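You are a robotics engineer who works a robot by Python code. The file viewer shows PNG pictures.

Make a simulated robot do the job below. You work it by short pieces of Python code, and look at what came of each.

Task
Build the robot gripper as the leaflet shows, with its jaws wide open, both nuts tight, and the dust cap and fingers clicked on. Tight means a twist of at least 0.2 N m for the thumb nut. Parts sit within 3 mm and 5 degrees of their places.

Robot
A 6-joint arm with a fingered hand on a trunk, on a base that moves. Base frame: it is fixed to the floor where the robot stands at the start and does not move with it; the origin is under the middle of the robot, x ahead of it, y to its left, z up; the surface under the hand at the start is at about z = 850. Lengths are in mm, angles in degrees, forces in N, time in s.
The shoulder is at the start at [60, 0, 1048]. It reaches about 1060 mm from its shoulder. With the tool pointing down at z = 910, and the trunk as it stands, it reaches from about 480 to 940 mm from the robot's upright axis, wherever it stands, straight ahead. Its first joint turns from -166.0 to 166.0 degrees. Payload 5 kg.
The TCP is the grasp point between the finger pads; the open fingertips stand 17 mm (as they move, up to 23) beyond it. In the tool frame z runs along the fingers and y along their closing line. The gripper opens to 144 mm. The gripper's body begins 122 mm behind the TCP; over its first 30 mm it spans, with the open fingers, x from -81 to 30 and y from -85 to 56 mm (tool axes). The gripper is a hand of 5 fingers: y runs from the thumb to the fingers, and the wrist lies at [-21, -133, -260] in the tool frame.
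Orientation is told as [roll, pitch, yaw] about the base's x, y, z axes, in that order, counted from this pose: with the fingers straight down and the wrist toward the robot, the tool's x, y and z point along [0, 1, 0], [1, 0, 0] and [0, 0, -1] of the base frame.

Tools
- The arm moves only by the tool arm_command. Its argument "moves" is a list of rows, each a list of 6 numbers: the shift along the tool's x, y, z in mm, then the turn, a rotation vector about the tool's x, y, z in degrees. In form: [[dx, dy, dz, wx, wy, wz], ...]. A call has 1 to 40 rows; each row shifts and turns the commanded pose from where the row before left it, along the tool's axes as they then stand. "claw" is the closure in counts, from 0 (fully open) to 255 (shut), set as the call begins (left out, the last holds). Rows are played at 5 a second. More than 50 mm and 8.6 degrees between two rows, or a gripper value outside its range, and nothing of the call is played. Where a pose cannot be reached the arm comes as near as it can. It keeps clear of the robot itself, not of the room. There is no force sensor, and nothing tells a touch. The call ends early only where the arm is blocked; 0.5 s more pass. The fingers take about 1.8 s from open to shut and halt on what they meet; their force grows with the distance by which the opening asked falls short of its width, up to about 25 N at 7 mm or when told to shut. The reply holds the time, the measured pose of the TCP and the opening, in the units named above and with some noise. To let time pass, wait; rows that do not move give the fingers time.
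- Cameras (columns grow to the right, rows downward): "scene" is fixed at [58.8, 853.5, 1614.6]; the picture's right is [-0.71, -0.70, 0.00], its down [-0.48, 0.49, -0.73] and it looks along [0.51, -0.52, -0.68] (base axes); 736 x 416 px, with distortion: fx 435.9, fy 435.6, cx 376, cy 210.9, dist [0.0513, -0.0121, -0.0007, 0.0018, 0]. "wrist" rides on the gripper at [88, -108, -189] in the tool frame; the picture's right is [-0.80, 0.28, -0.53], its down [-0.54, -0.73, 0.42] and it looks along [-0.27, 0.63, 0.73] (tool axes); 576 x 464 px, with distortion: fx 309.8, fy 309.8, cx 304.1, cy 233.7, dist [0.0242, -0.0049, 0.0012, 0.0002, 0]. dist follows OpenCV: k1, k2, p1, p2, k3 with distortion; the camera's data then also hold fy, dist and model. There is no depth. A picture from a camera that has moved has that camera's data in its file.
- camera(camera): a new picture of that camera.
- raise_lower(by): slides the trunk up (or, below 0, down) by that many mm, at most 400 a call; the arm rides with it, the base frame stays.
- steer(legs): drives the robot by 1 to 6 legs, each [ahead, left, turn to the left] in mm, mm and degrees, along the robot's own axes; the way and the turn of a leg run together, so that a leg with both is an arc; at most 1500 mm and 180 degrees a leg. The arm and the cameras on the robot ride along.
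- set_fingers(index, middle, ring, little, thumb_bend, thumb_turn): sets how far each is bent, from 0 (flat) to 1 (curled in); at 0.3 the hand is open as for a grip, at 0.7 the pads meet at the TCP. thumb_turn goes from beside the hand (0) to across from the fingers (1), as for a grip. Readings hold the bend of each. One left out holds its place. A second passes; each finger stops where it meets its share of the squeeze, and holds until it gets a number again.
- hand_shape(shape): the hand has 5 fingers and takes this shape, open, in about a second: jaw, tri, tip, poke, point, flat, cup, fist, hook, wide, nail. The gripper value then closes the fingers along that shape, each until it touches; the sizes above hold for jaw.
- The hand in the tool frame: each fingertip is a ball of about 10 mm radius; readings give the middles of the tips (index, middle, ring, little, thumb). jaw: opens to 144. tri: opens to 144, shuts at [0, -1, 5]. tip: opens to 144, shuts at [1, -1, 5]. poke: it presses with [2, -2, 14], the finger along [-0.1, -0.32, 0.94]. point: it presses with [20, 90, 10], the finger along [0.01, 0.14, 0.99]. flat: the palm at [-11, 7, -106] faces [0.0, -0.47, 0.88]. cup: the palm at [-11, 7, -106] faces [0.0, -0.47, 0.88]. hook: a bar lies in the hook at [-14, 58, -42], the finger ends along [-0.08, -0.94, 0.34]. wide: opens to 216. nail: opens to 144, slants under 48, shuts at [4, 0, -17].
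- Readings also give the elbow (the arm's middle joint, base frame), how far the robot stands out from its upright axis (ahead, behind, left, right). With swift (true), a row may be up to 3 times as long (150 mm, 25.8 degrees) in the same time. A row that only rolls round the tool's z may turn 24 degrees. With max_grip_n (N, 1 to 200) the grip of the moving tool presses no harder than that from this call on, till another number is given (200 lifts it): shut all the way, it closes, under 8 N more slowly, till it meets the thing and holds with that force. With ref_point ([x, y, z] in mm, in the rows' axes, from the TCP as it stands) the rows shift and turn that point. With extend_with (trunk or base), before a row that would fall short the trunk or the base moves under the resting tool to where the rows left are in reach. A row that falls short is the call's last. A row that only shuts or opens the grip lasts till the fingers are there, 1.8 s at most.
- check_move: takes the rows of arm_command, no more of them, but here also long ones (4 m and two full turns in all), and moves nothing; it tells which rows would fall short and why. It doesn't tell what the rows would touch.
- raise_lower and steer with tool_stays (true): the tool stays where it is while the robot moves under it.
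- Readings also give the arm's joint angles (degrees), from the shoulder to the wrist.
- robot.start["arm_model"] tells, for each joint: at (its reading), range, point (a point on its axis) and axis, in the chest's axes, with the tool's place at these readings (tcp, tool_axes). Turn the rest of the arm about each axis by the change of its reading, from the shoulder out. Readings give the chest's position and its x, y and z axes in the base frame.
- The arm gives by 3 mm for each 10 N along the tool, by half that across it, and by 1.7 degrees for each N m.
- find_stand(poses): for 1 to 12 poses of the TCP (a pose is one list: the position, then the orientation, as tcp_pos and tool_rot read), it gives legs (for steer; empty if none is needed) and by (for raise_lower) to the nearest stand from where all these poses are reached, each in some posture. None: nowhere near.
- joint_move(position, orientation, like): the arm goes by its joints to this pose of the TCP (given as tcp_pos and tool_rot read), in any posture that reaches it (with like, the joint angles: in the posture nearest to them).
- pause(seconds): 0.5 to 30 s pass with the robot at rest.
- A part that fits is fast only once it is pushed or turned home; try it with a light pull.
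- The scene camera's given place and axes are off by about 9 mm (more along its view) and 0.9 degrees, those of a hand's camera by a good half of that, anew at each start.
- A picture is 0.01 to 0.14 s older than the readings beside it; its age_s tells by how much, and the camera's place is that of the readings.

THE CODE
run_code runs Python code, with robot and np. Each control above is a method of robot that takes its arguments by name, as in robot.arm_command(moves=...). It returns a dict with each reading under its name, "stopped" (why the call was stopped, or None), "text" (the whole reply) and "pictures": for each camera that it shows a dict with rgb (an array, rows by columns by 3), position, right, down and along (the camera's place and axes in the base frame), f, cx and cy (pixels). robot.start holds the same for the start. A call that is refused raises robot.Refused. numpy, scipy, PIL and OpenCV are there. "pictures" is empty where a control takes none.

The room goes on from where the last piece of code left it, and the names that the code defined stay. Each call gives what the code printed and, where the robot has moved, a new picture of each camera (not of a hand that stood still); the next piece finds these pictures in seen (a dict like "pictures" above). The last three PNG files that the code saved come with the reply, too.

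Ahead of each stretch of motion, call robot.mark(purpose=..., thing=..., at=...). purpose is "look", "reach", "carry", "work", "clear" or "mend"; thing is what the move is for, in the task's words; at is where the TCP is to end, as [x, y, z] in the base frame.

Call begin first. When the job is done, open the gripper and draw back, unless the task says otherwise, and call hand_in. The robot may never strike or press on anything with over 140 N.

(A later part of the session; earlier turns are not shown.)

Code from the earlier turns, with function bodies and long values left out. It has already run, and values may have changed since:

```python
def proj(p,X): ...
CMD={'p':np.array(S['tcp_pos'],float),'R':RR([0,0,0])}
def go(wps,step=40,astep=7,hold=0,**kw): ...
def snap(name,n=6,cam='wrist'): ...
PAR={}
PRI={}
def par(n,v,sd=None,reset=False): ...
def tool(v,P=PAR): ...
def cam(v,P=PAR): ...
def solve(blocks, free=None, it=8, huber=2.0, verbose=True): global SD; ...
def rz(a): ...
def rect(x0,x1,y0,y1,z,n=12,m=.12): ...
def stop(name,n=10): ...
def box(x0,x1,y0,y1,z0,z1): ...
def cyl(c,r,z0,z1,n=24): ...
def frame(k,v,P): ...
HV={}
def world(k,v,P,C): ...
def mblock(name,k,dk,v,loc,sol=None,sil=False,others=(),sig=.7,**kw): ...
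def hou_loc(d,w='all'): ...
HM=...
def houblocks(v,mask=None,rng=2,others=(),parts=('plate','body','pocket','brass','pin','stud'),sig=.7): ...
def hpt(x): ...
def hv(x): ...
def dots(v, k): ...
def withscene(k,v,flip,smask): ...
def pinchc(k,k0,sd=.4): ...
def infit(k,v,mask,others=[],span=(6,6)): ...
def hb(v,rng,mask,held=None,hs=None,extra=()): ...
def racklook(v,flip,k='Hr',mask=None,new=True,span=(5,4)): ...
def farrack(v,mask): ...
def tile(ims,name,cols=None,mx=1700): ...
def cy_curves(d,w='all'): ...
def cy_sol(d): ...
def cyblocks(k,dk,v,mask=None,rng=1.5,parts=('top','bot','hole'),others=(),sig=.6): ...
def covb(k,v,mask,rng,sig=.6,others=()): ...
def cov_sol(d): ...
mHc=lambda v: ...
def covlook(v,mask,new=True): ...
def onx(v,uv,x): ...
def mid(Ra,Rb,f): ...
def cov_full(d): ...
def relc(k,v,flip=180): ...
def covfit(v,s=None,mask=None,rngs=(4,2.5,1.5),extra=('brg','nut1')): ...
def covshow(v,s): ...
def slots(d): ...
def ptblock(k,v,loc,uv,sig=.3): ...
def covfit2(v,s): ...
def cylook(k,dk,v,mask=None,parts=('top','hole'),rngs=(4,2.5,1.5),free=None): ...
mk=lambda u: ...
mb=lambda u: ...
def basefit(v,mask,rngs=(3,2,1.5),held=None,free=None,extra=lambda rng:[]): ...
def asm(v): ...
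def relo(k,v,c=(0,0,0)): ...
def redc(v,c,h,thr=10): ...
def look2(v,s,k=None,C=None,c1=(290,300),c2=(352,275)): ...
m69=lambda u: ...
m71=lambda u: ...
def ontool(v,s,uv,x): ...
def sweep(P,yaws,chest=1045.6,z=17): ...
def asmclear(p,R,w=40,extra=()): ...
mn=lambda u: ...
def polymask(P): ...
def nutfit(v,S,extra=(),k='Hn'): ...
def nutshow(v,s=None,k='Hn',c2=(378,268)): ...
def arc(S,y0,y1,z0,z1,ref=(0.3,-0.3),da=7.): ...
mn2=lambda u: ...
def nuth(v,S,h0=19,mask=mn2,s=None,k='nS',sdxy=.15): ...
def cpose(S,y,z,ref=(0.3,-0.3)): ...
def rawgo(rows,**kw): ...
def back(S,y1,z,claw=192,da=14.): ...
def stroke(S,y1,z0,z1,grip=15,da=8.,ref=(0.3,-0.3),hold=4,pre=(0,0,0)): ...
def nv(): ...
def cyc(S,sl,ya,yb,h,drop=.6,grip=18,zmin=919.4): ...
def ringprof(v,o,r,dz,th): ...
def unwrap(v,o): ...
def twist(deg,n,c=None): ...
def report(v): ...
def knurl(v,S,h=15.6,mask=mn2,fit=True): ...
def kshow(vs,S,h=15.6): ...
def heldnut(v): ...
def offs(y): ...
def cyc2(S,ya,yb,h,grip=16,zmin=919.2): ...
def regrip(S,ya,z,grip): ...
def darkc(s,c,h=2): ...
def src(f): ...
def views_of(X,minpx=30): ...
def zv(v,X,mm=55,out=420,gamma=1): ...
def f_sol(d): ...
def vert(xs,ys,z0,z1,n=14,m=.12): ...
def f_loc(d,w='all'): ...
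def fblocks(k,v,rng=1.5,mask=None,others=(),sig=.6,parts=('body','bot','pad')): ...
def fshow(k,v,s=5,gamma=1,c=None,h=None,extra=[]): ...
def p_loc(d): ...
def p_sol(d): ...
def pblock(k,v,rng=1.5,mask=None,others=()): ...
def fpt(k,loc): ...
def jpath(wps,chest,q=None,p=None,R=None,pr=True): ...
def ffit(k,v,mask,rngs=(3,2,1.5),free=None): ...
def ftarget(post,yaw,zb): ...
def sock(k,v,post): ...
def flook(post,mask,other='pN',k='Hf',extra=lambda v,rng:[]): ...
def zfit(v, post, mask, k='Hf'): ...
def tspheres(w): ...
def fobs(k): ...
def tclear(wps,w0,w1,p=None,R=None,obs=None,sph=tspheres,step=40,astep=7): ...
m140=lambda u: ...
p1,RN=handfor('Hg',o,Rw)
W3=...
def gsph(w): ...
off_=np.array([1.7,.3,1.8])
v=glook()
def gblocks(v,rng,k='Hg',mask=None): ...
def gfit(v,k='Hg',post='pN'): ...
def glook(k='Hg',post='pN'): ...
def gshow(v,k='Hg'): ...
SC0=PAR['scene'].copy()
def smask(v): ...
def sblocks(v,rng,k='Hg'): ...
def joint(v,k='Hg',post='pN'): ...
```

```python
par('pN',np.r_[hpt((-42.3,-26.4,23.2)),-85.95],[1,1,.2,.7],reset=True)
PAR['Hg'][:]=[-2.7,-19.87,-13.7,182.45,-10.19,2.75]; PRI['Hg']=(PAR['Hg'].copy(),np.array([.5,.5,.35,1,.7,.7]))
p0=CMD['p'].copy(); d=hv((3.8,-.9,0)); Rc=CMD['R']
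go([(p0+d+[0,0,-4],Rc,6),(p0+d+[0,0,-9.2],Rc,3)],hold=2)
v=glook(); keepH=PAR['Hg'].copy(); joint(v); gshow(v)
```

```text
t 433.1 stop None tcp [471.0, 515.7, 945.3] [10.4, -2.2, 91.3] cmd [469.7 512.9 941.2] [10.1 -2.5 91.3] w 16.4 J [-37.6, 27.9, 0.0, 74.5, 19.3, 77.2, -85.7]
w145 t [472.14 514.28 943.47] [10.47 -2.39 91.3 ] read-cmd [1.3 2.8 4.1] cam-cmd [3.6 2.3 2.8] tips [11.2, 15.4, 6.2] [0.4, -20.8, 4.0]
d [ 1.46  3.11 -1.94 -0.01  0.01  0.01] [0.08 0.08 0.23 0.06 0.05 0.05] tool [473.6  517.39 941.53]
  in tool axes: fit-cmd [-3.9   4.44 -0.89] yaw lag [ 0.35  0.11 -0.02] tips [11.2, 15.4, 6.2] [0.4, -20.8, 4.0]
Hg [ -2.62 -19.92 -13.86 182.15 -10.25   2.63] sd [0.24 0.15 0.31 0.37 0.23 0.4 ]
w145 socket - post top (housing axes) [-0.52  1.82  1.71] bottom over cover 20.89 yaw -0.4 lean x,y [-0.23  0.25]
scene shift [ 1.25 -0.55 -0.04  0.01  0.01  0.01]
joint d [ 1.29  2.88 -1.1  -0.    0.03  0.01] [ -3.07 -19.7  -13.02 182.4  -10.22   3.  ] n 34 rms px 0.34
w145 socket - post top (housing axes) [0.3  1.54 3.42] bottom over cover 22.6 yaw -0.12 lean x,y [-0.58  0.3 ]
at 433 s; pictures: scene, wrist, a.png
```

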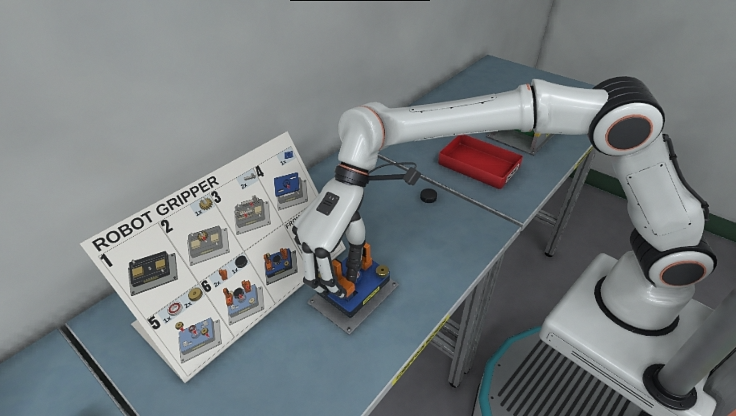

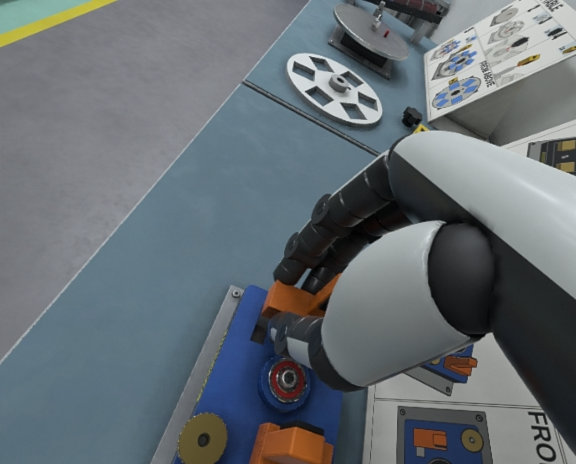

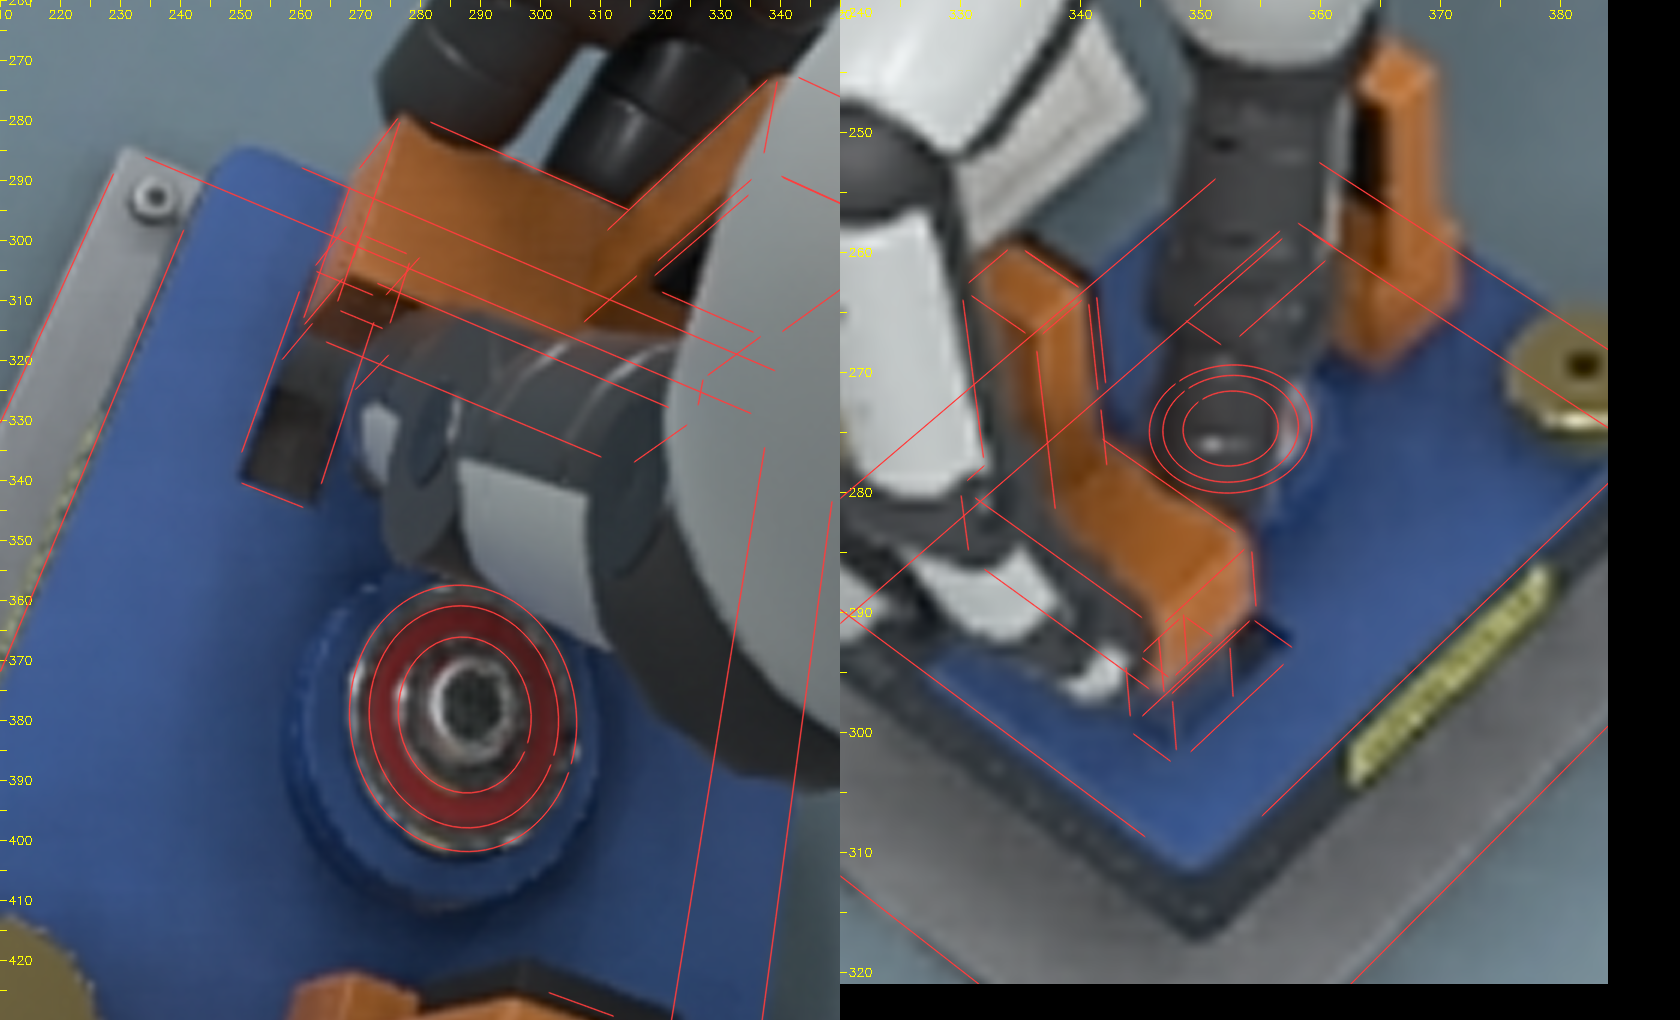

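```python
robot.mark(purpose='work',thing='finger',at=[471.9,517.2,925.5])
PAR['Hg'][:]=PRI['Hg'][0]
p0=CMD['p'].copy(); d=hv((0,-1.9,0)); Rc=rz(.2)@CMD['R']
go([(p0+d+[0,0,-.5],Rc,3),(p0+d+[0,0,-.6],Rc,3),(p0+d+[0,0,-7],Rc,2.2)],hold=2)
v=glook(); joint(v); gshow(v)
```

```text
t 434.6 stop None tcp [468.7, 514.6, 941.6] [10.5, -2.4, 91.2] cmd [467.8 512.7 934.2] [10.1 -2.5 91.5] w 16.5 J [-37.7, 27.4, 0.0, 75.7, 19.9, 76.4, -85.9]
w146 t [469.93 513.81 938.94] [10.51 -2.52 91.15] read-cmd [0.9 1.9 7.4] cam-cmd [3.1 2.2 6.9] tips [11.2, 15.4, 6.2] [0.4, -20.8, 4.0]
d [ 0.77  2.56 -0.69 -0.03  0.03  0.01] [0.08 0.08 0.24 0.06 0.05 0.05] tool [470.7  516.37 938.26]
  in tool axes: fit-cmd [-2.21  3.74 -4.4 ] yaw lag [ 0.41 -0.   -0.36] tips [11.2, 15.4, 6.2] [0.4, -20.8, 4.0]
Hg [ -2.53 -19.82 -13.77 182.33  -9.59   2.69] sd [0.24 0.15 0.31 0.39 0.25 0.42]
w146 socket - post top (housing axes) [ 0.25 -1.24 -1.14] bottom over cover 18.04 yaw -0.33 lean x,y [-0.14  0.95]
scene shift [ 1.27 -0.52 -0.14  0.01  0.01  0.01]
joint d [ 0.61  2.37 -0.1  -0.01  0.03  0.03] [ -3.03 -19.48 -12.8  182.91  -9.47   2.99] n 34 rms px 0.28
w146 socket - post top (housing axes) [ 1.24 -1.6   0.49] bottom over cover 19.67 yaw 0.3 lean x,y [-0.42  1.08]
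at 435 s; pictures: scene, wrist, a.png
```

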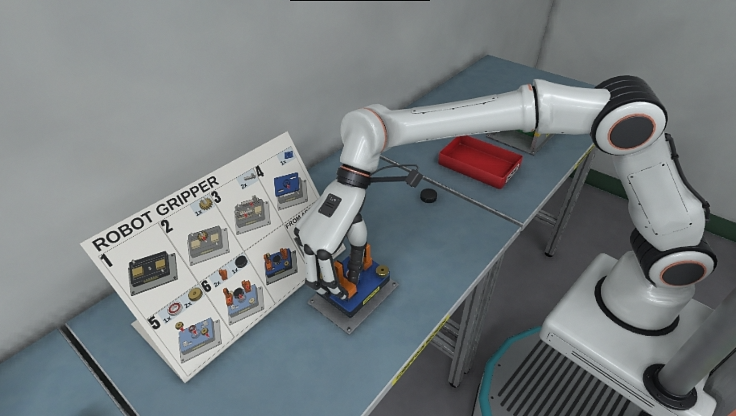

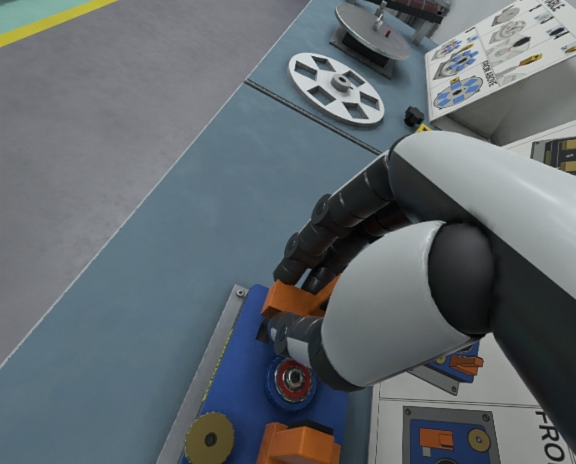

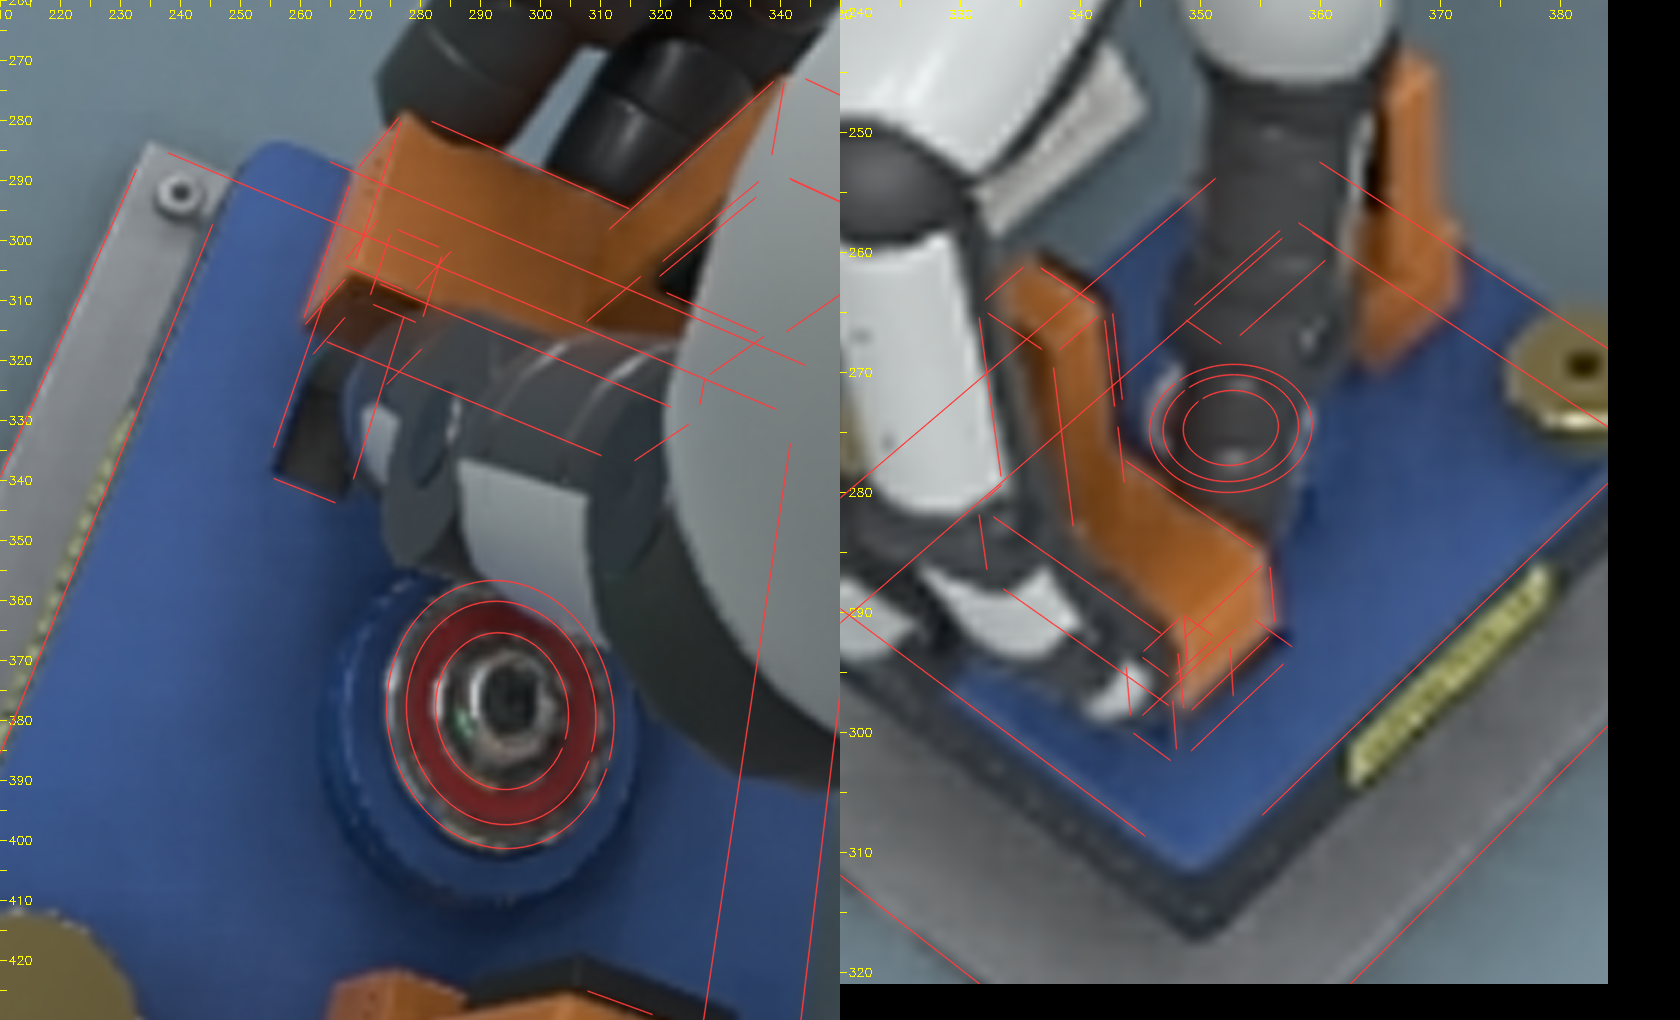

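```python
robot.mark(purpose='mend',thing='finger',at=[472.0,517.2,936.0])
PAR['Hg'][:]=PRI['Hg'][0]
p0=CMD['p'].copy(); d=hv((-.7,1.7,0)); Rc=CMD['R']
go([(p0+.4*d+[0,0,2],Rc,3),(p0+d+[0,0,2],Rc,.7)],hold=2)
v=glook(); joint(v); gshow(v)
```

```text
t 435.7 stop None tcp [470.6, 516.4, 939.9] [10.5, -2.2, 91.3] cmd [469.4 513.6 936.2] [10.1 -2.5 91.5] w 16.5 J [-37.8, 27.8, 0.0, 75.2, 19.7, 76.5, -85.8]
w147 t [471.7  515.29 938.79] [10.45 -2.36 91.33] read-cmd [1.2 2.8 3.7] cam-cmd [3.2 3.2 4.1] tips [11.2, 15.4, 6.2] [0.4, -20.8, 4.0]
d [ 0.18  2.53 -1.34 -0.01  0.05  0.  ] [0.08 0.08 0.23 0.06 0.05 0.05] tool [471.88 517.82 937.45]
  in tool axes: fit-cmd [-2.28  4.25 -1.55] yaw lag [ 0.36  0.14 -0.2 ] tips [11.2, 15.4, 6.2] [0.4, -20.8, 4.0]
Hg [ -2.67 -19.93 -13.86 182.11 -10.32   2.62] sd [0.24 0.15 0.31 0.37 0.23 0.39]
w147 socket - post top (housing axes) [-1.03  0.13 -2.4 ] bottom over cover 16.78 yaw -0.42 lean x,y [-0.25  0.19]
scene shift [ 1.33 -0.55 -0.19  0.01  0.01  0.01]
joint d [-0.    2.32 -0.56 -0.    0.05 -0.01] [ -3.14 -19.67 -12.95 182.35 -10.34   2.87] n 34 rms px 0.35
w147 socket - post top (housing axes) [-0.2  -0.17 -0.7 ] bottom over cover 18.47 yaw -0.16 lean x,y [-0.49  0.18]
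at 436 s; pictures: scene, wrist, a.png
```

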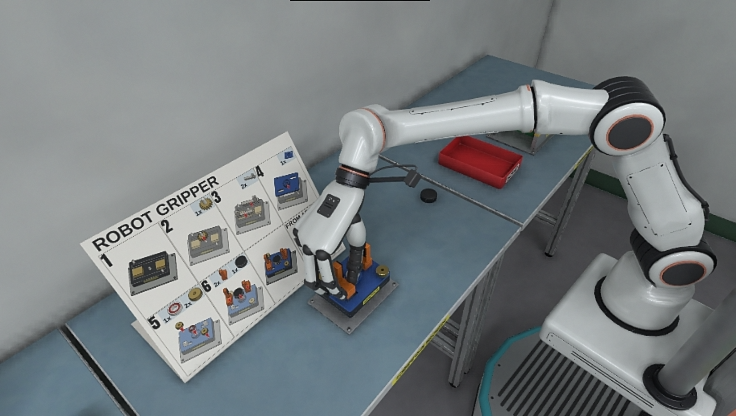

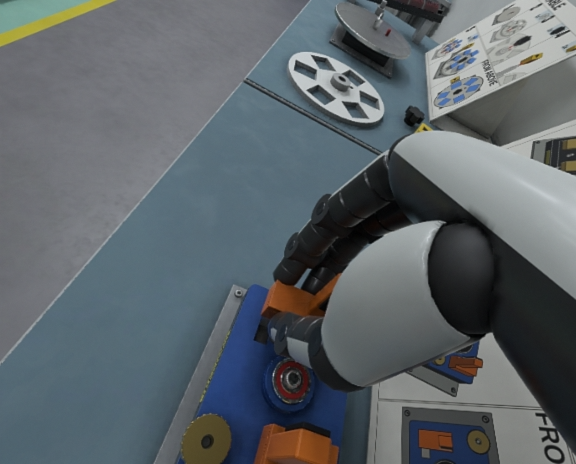

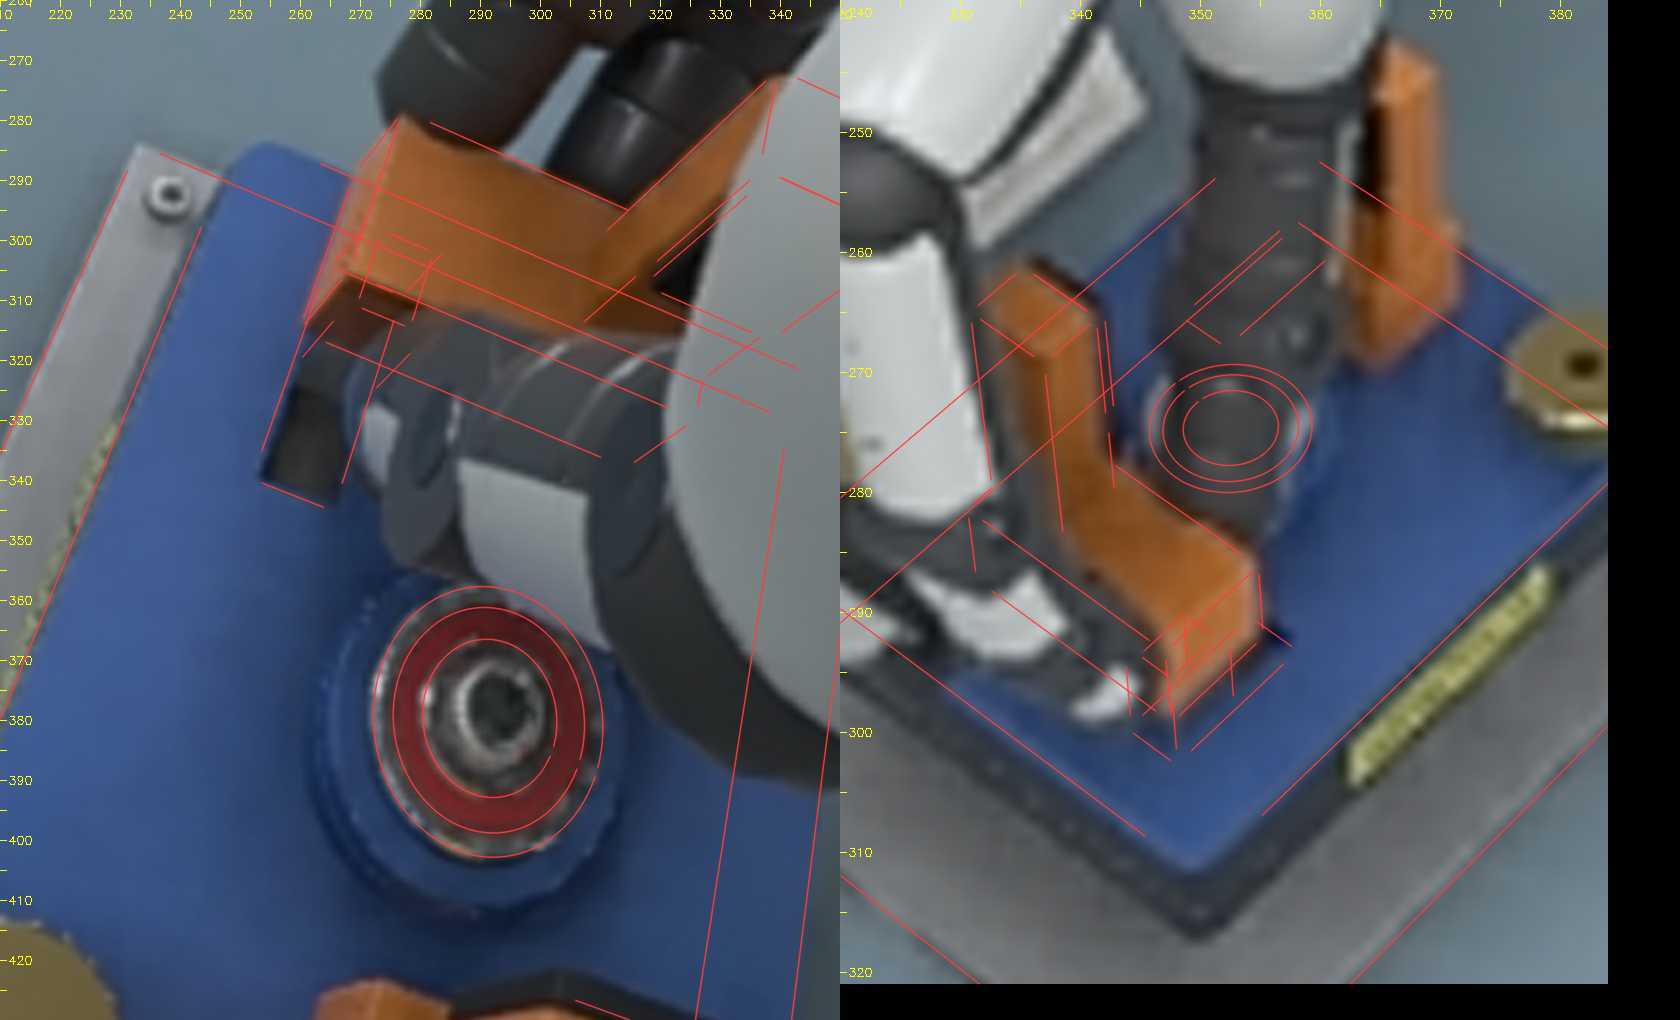

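```python
robot.mark(purpose='work',thing='finger',at=[471.9,517.3,925.0])
PAR['Hg'][:]=PRI['Hg'][0]
p0=CMD['p'].copy(); d=hv((.3,0,0))
go([(p0+d+[0,0,-6],None,2)],hold=1)
v=glook(); joint(v); gshow(v)
```

```text
t 436.8 stop None tcp [470.6, 515.6, 933.1] [10.5, -2.2, 91.3] cmd [469.5 513.3 930.2] [10.1 -2.5 91.5] w 16.5 J [-37.7, 28.0, 0.0, 75.8, 20.2, 75.8, -86.2]
w148 t [471.96 514.88 931.93] [10.46 -2.37 91.12] read-cmd [1.1 2.3 2.9] cam-cmd [4.  3.4 2.3] tips [11.2, 15.4, 6.2] [0.4, -20.8, 4.0]
d [ 0.8   2.51 -1.16 -0.02  0.02  0.01] [0.08 0.08 0.23 0.06 0.05 0.05] tool [472.77 517.38 930.77]
  in tool axes: fit-cmd [-3.25  4.08 -1.04] yaw lag [ 0.35  0.13 -0.4 ] tips [11.2, 15.4, 6.2] [0.4, -20.8, 4.0]
Hg [ -2.67 -19.89 -13.83 182.11 -10.22   2.59] sd [0.24 0.15 0.31 0.37 0.23 0.39]
w148 socket - post top (housing axes) [-0.56  0.95 -8.99] bottom over cover 10.19 yaw -0.62 lean x,y [-0.21  0.27]
scene shift [ 1.32 -0.52 -0.34  0.01  0.01  0.01]
joint d [ 0.71  2.35 -0.59 -0.02  0.03  0.02] [ -3.1  -19.62 -13.03 182.42 -10.2    2.82] n 34 rms px 0.31
w148 socket - post top (housing axes) [ 0.2  0.7 -7.6] bottom over cover 11.58 yaw -0.27 lean x,y [-0.43  0.31]
at 437 s; pictures: scene, wrist, a.png
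```

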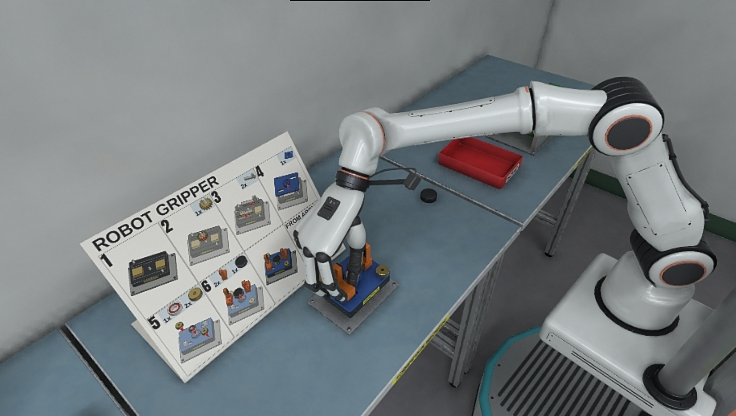

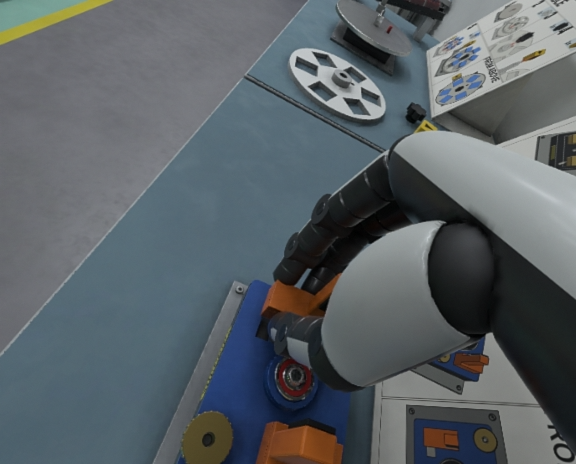

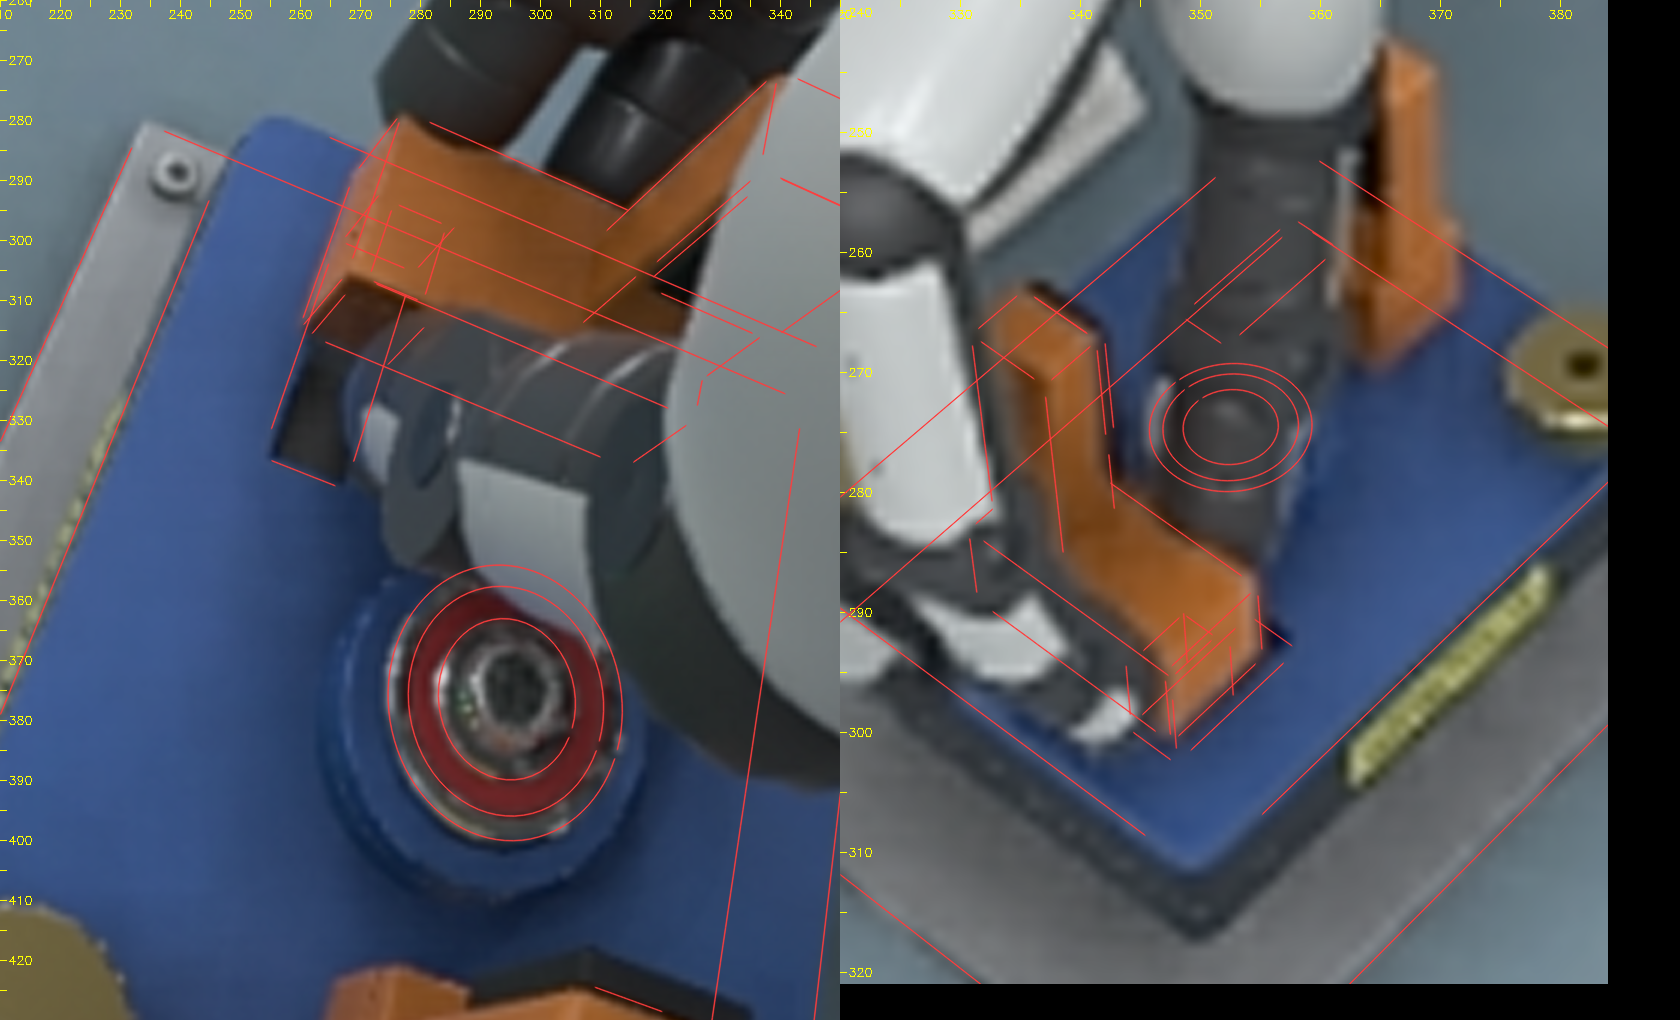

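```python
PAR['Hg'][:]=PRI['Hg'][0]
p0=CMD['p'].copy(); d=hv((0,-.4,0))
go([(p0+d+[0,0,-6.5],None,2.2)],max_grip_n=25)
v=glook(); joint(v)
PAR['Hg'][:]=PRI['Hg'][0]
go([(p0+d+[0,0,-12.7],None,2.1)],hold=3)
v=glook(); joint(v); gshow(v)
```

```text
t 437.7 stop None tcp [470.3, 514.1, 928.4] [10.5, -2.5, 91.2] cmd [469.1 513.2 923.7] [10.1 -2.5 91.5] w 15.7 J [-37.7, 28.0, 0.0, 76.7, 20.9, 74.9, -86.7]
w149 t [471.59 514.03 926.37] [10.48 -2.45 91.29] read-cmd [1.2 0.9 4.7] cam-cmd [3.9 2.4 3.4] tips [11.2, 15.4, 6.2] [0.1, -20.1, 4.9]
d [ 0.76  2.82 -1.29 -0.01  0.   -0.01] [0.08 0.08 0.23 0.06 0.05 0.05] tool [472.34 516.85 925.08]
  in tool axes: fit-cmd [-3.07  3.6  -1.85] yaw lag [ 0.35  0.05 -0.24] tips [11.2, 15.4, 6.2] [0.1, -20.1, 4.9]
Hg [ -2.43 -19.66 -13.66 182.31  -9.95   2.89] sd [0.24 0.15 0.31 0.38 0.23 0.4 ]
w149 socket - post top (housing axes) [ -0.19   0.32 -14.34] bottom over cover 4.84 yaw -0.24 lean x,y [-0.42  0.55]
scene shift [ 1.36 -0.45 -0.53  0.01  0.01  0.  ]
joint d [ 0.72  2.68 -0.78 -0.01  0.03 -0.01] [ -2.82 -19.42 -12.95 182.39  -9.98   3.02] n 33 rms px 0.32
w149 socket - post top (housing axes) [  0.39   0.14 -13.12] bottom over cover 6.06 yaw -0.14 lean x,y [-0.54  0.55]
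t 438.9 stop None tcp [471.3, 515.4, 926.8] [10.4, -2.5, 91.3] cmd [469.1 513.2 917.5] [10.1 -2.5 91.5] w 16.1 J [-37.6, 28.2, 0.0, 76.6, 21.0, 74.8, -86.8]
w150 t [472.15 514.3  923.97] [10.39 -2.55 91.22] read-cmd [2.2 2.2 9.3] cam-cmd [ 4.6  1.9 10.2] tips [11.2, 15.4, 6.2] [0.1, -20.1, 4.9]
d [ 0.93  0.37  0.41  0.01  0.08 -0.04] [0.08 0.11 0.28 0.06 0.05 0.05] tool [473.07 514.66 924.38]
  in tool axes: fit-cmd [-2.72  1.66 -7.46] yaw lag [ 0.34 -0.07 -0.35] tips [11.2, 15.4, 6.2] [0.1, -20.1, 4.9]
Hg [ -2.36 -19.57 -13.71 181.72 -10.3    2.97] sd [0.24 0.15 0.31 0.4  0.23 0.4 ]
w150 socket - post top (housing axes) [  1.64   0.81 -15.24] bottom over cover 3.94 yaw -0.93 lean x,y [-0.38  0.19]
scene shift [ 1.43 -0.56 -0.57  0.01  0.01  0.  ]
joint d [ 0.89  0.28  0.69  0.02  0.09 -0.06] [ -2.26 -19.71 -13.78 181.51 -10.22   3.21] n 33 rms px 0.33
w150 socket - post top (housing axes) [  1.53   0.89 -15.02] bottom over cover 4.16 yaw -1.13 lean x,y [-0.61  0.28]
at 439 s; pictures: scene, wrist, a.png
```

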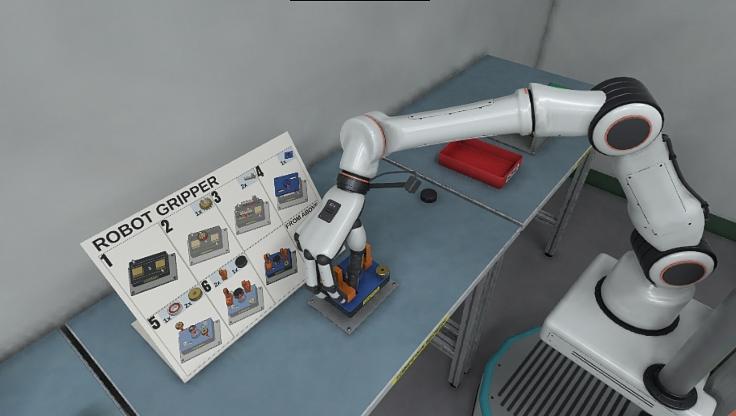

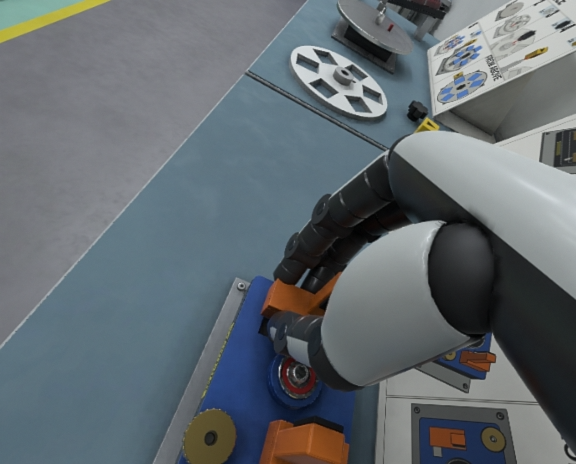

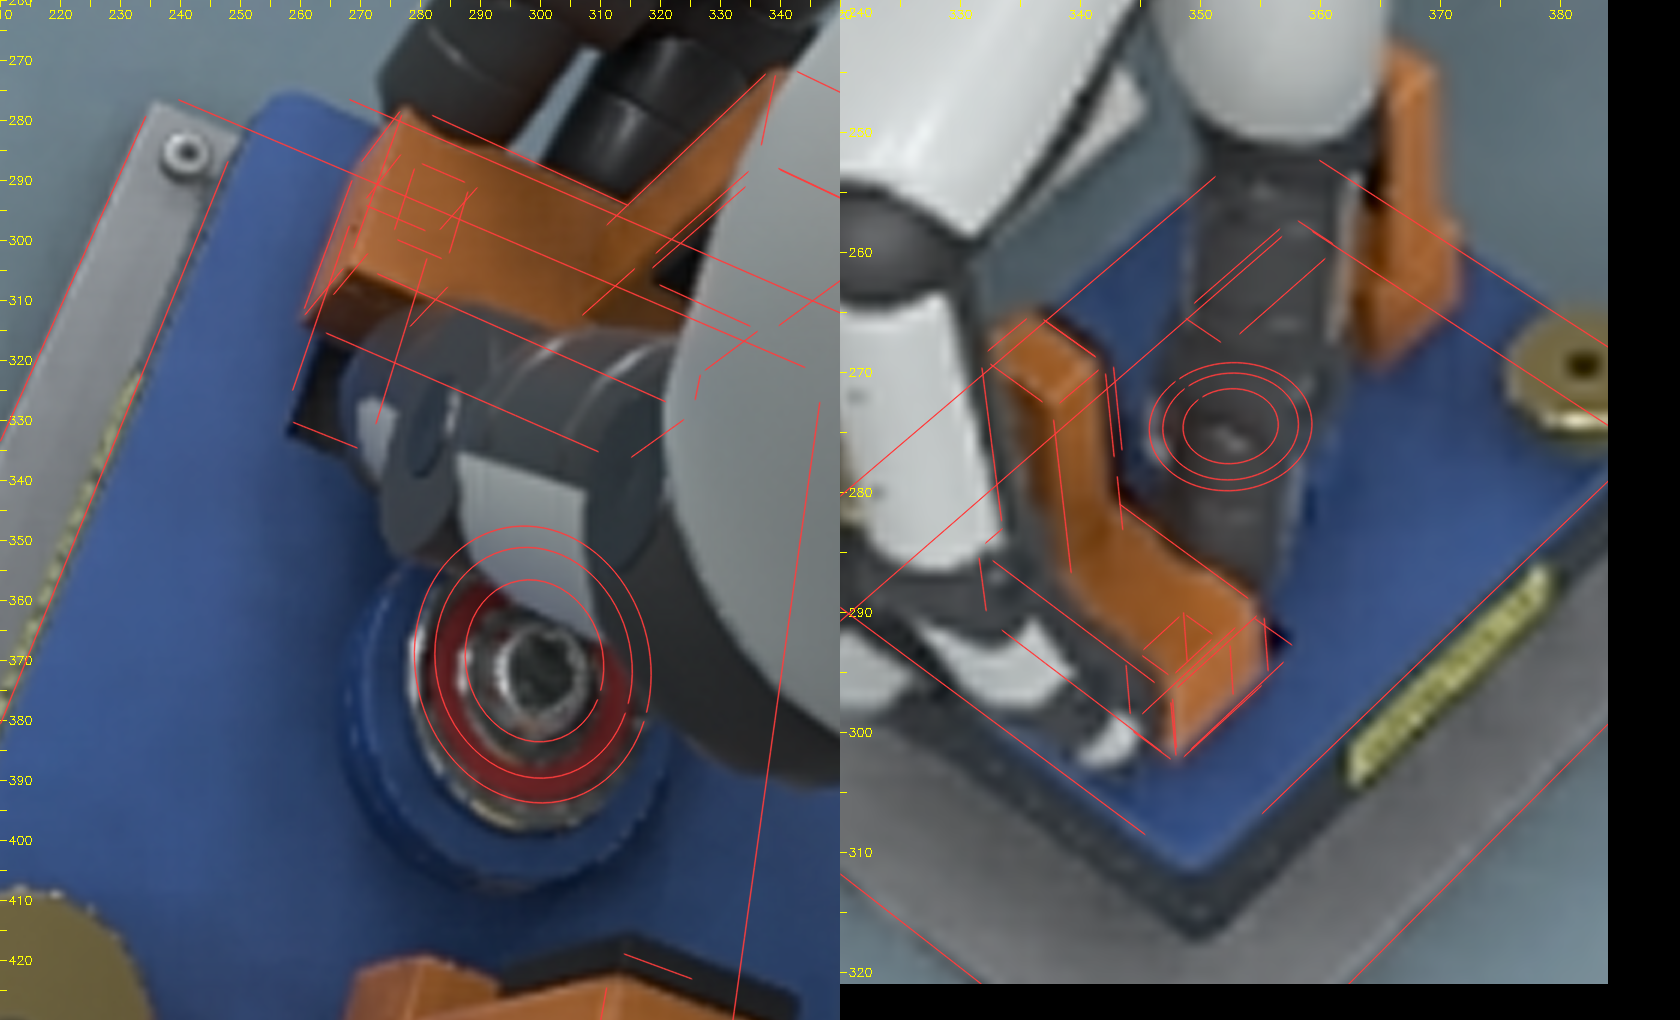

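```python
PAR['Hg'][:]=PRI['Hg'][0]
PAR['d_w150'][:]=np.r_[tool('w149')[0]-(tool('w150')[0]-PAR['d_w150'][:3]),0,0,0]
gfit('w150'); joint('w150'); gshow('w150')
```

```text
d [ 0.61  2.81 -0.11 -0.03  0.02  0.  ] [0.08 0.08 0.22 0.06 0.05 0.05] tool [472.76 517.1  923.85]
  in tool axes: fit-cmd [-2.59  4.07 -6.79] yaw lag [ 0.27 -0.04 -0.3 ] tips [11.2, 15.4, 6.2] [0.1, -20.1, 4.9]
Hg [ -2.36 -19.57 -13.71 181.72 -10.3    2.97] sd [0.24 0.15 0.31 0.4  0.23 0.4 ]
w150 socket - post top (housing axes) [ -0.79   0.69 -15.78] bottom over cover 3.4 yaw -0.89 lean x,y [-0.42  0.12]
scene shift [ 1.39 -0.39 -0.54  0.01  0.01  0.  ]
joint d [ 0.49  2.6   0.61 -0.02  0.03  0.02] [ -2.97 -19.2  -12.58 182.03 -10.29   3.22] n 34 rms px 0.35
w150 socket - post top (housing axes) [  0.21   0.35 -13.89] bottom over cover 5.29 yaw -0.54 lean x,y [-0.66  0.15]
at 439 s; pictures: a.png
```

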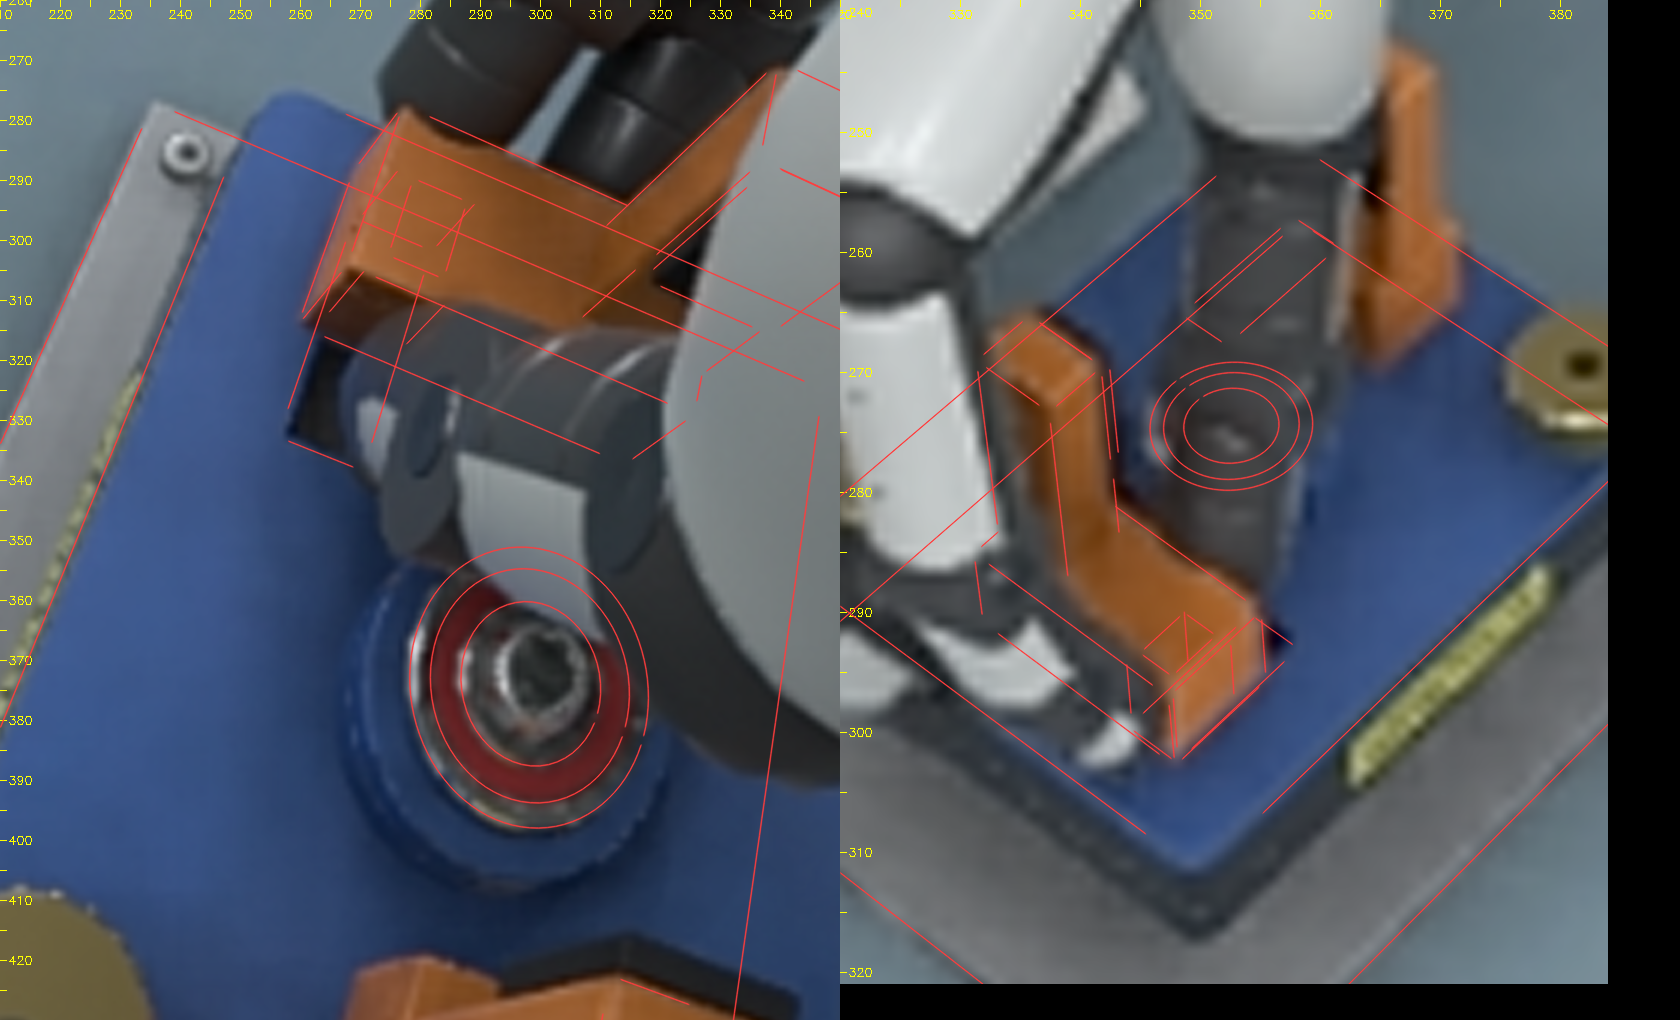

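```python
PAR['Hg'][:]=PRI['Hg'][0]
p0=CMD['p'].copy()
robot.mark(purpose='work',thing='finger',at=[472.5,517.1,929.5])
go([(np.r_[p0[:2],923.0],None,3)])
go([(np.r_[p0[:2],929.8],None,1.7)],hold=1,max_grip_n=7)
v=nv(); stop(v); snap('s'+v[1:],8,'scene'); HV['s'+v[1:]]=v; PAR['d_'+v][:]=PAR['d_w148']
for rng in (3,2,1.5): solve(gblocks(v,rng,'Hg'),free=['d_'+v],it=4,verbose=False)
print('d',PAR['d_'+v].round(2),'tool',tool(v)[0].round(2)); report(v)
o,R_=frame('Hg','w150',PAR); par('FA',np.r_[o,-86.3],[.3,.3,3,1.5],reset=True); print('before',PAR['FA'].round(2))
ex=world('cv',v,PAR,rect(-63.2,63.2,-49.3,49.3,0)+slots(PAR['covd']))
tile([fshow('FA',v,6,c=(290,315),h=(70,70),gamma=.8,extra=ex),fshow('FA','s'+v[1:],12,c=(352,280),h=(32,35),gamma=.8,extra=ex)],'a.png')
```

```text
t 439.6 stop None tcp [469.8, 514.5, 927.0] [10.5, -2.3, 91.3] cmd [469.1 513.2 923. ] [10.1 -2.5 91.5] w 15.9 J [-37.7, 28.0, 0.0, 76.6, 20.8, 75.0, -86.6]
t 441.1 stop None tcp [470.8, 514.5, 929.9] [10.6, -2.2, 91.2] cmd [469.1 513.2 929.8] [10.1 -2.5 91.5] w 15.4 J [-37.5, 27.7, 0.0, 76.7, 20.5, 75.4, -86.6]
w151 t [471.61 513.63 930.35] [10.4  -2.32 91.2 ] read-cmd [1.7 1.3 0.1] cam-cmd [3.5 0.8 1.6] tips [12.9, 16.7, 5.7] [0.1, -21.0, 4.1]
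d [ 0.59  1.74 -2.39 -0.02  0.02 -0.  ] tool [472.2  515.37 927.96]
  in tool axes: fit-cmd [-3.47  2.    1.32] yaw lag [ 0.29  0.18 -0.32] tips [12.9, 16.7, 5.7] [0.1, -21.0, 4.1]
before [489.75 515.32 907.41 -86.3 ]
at 441 s; pictures: scene, wrist, a.png
```

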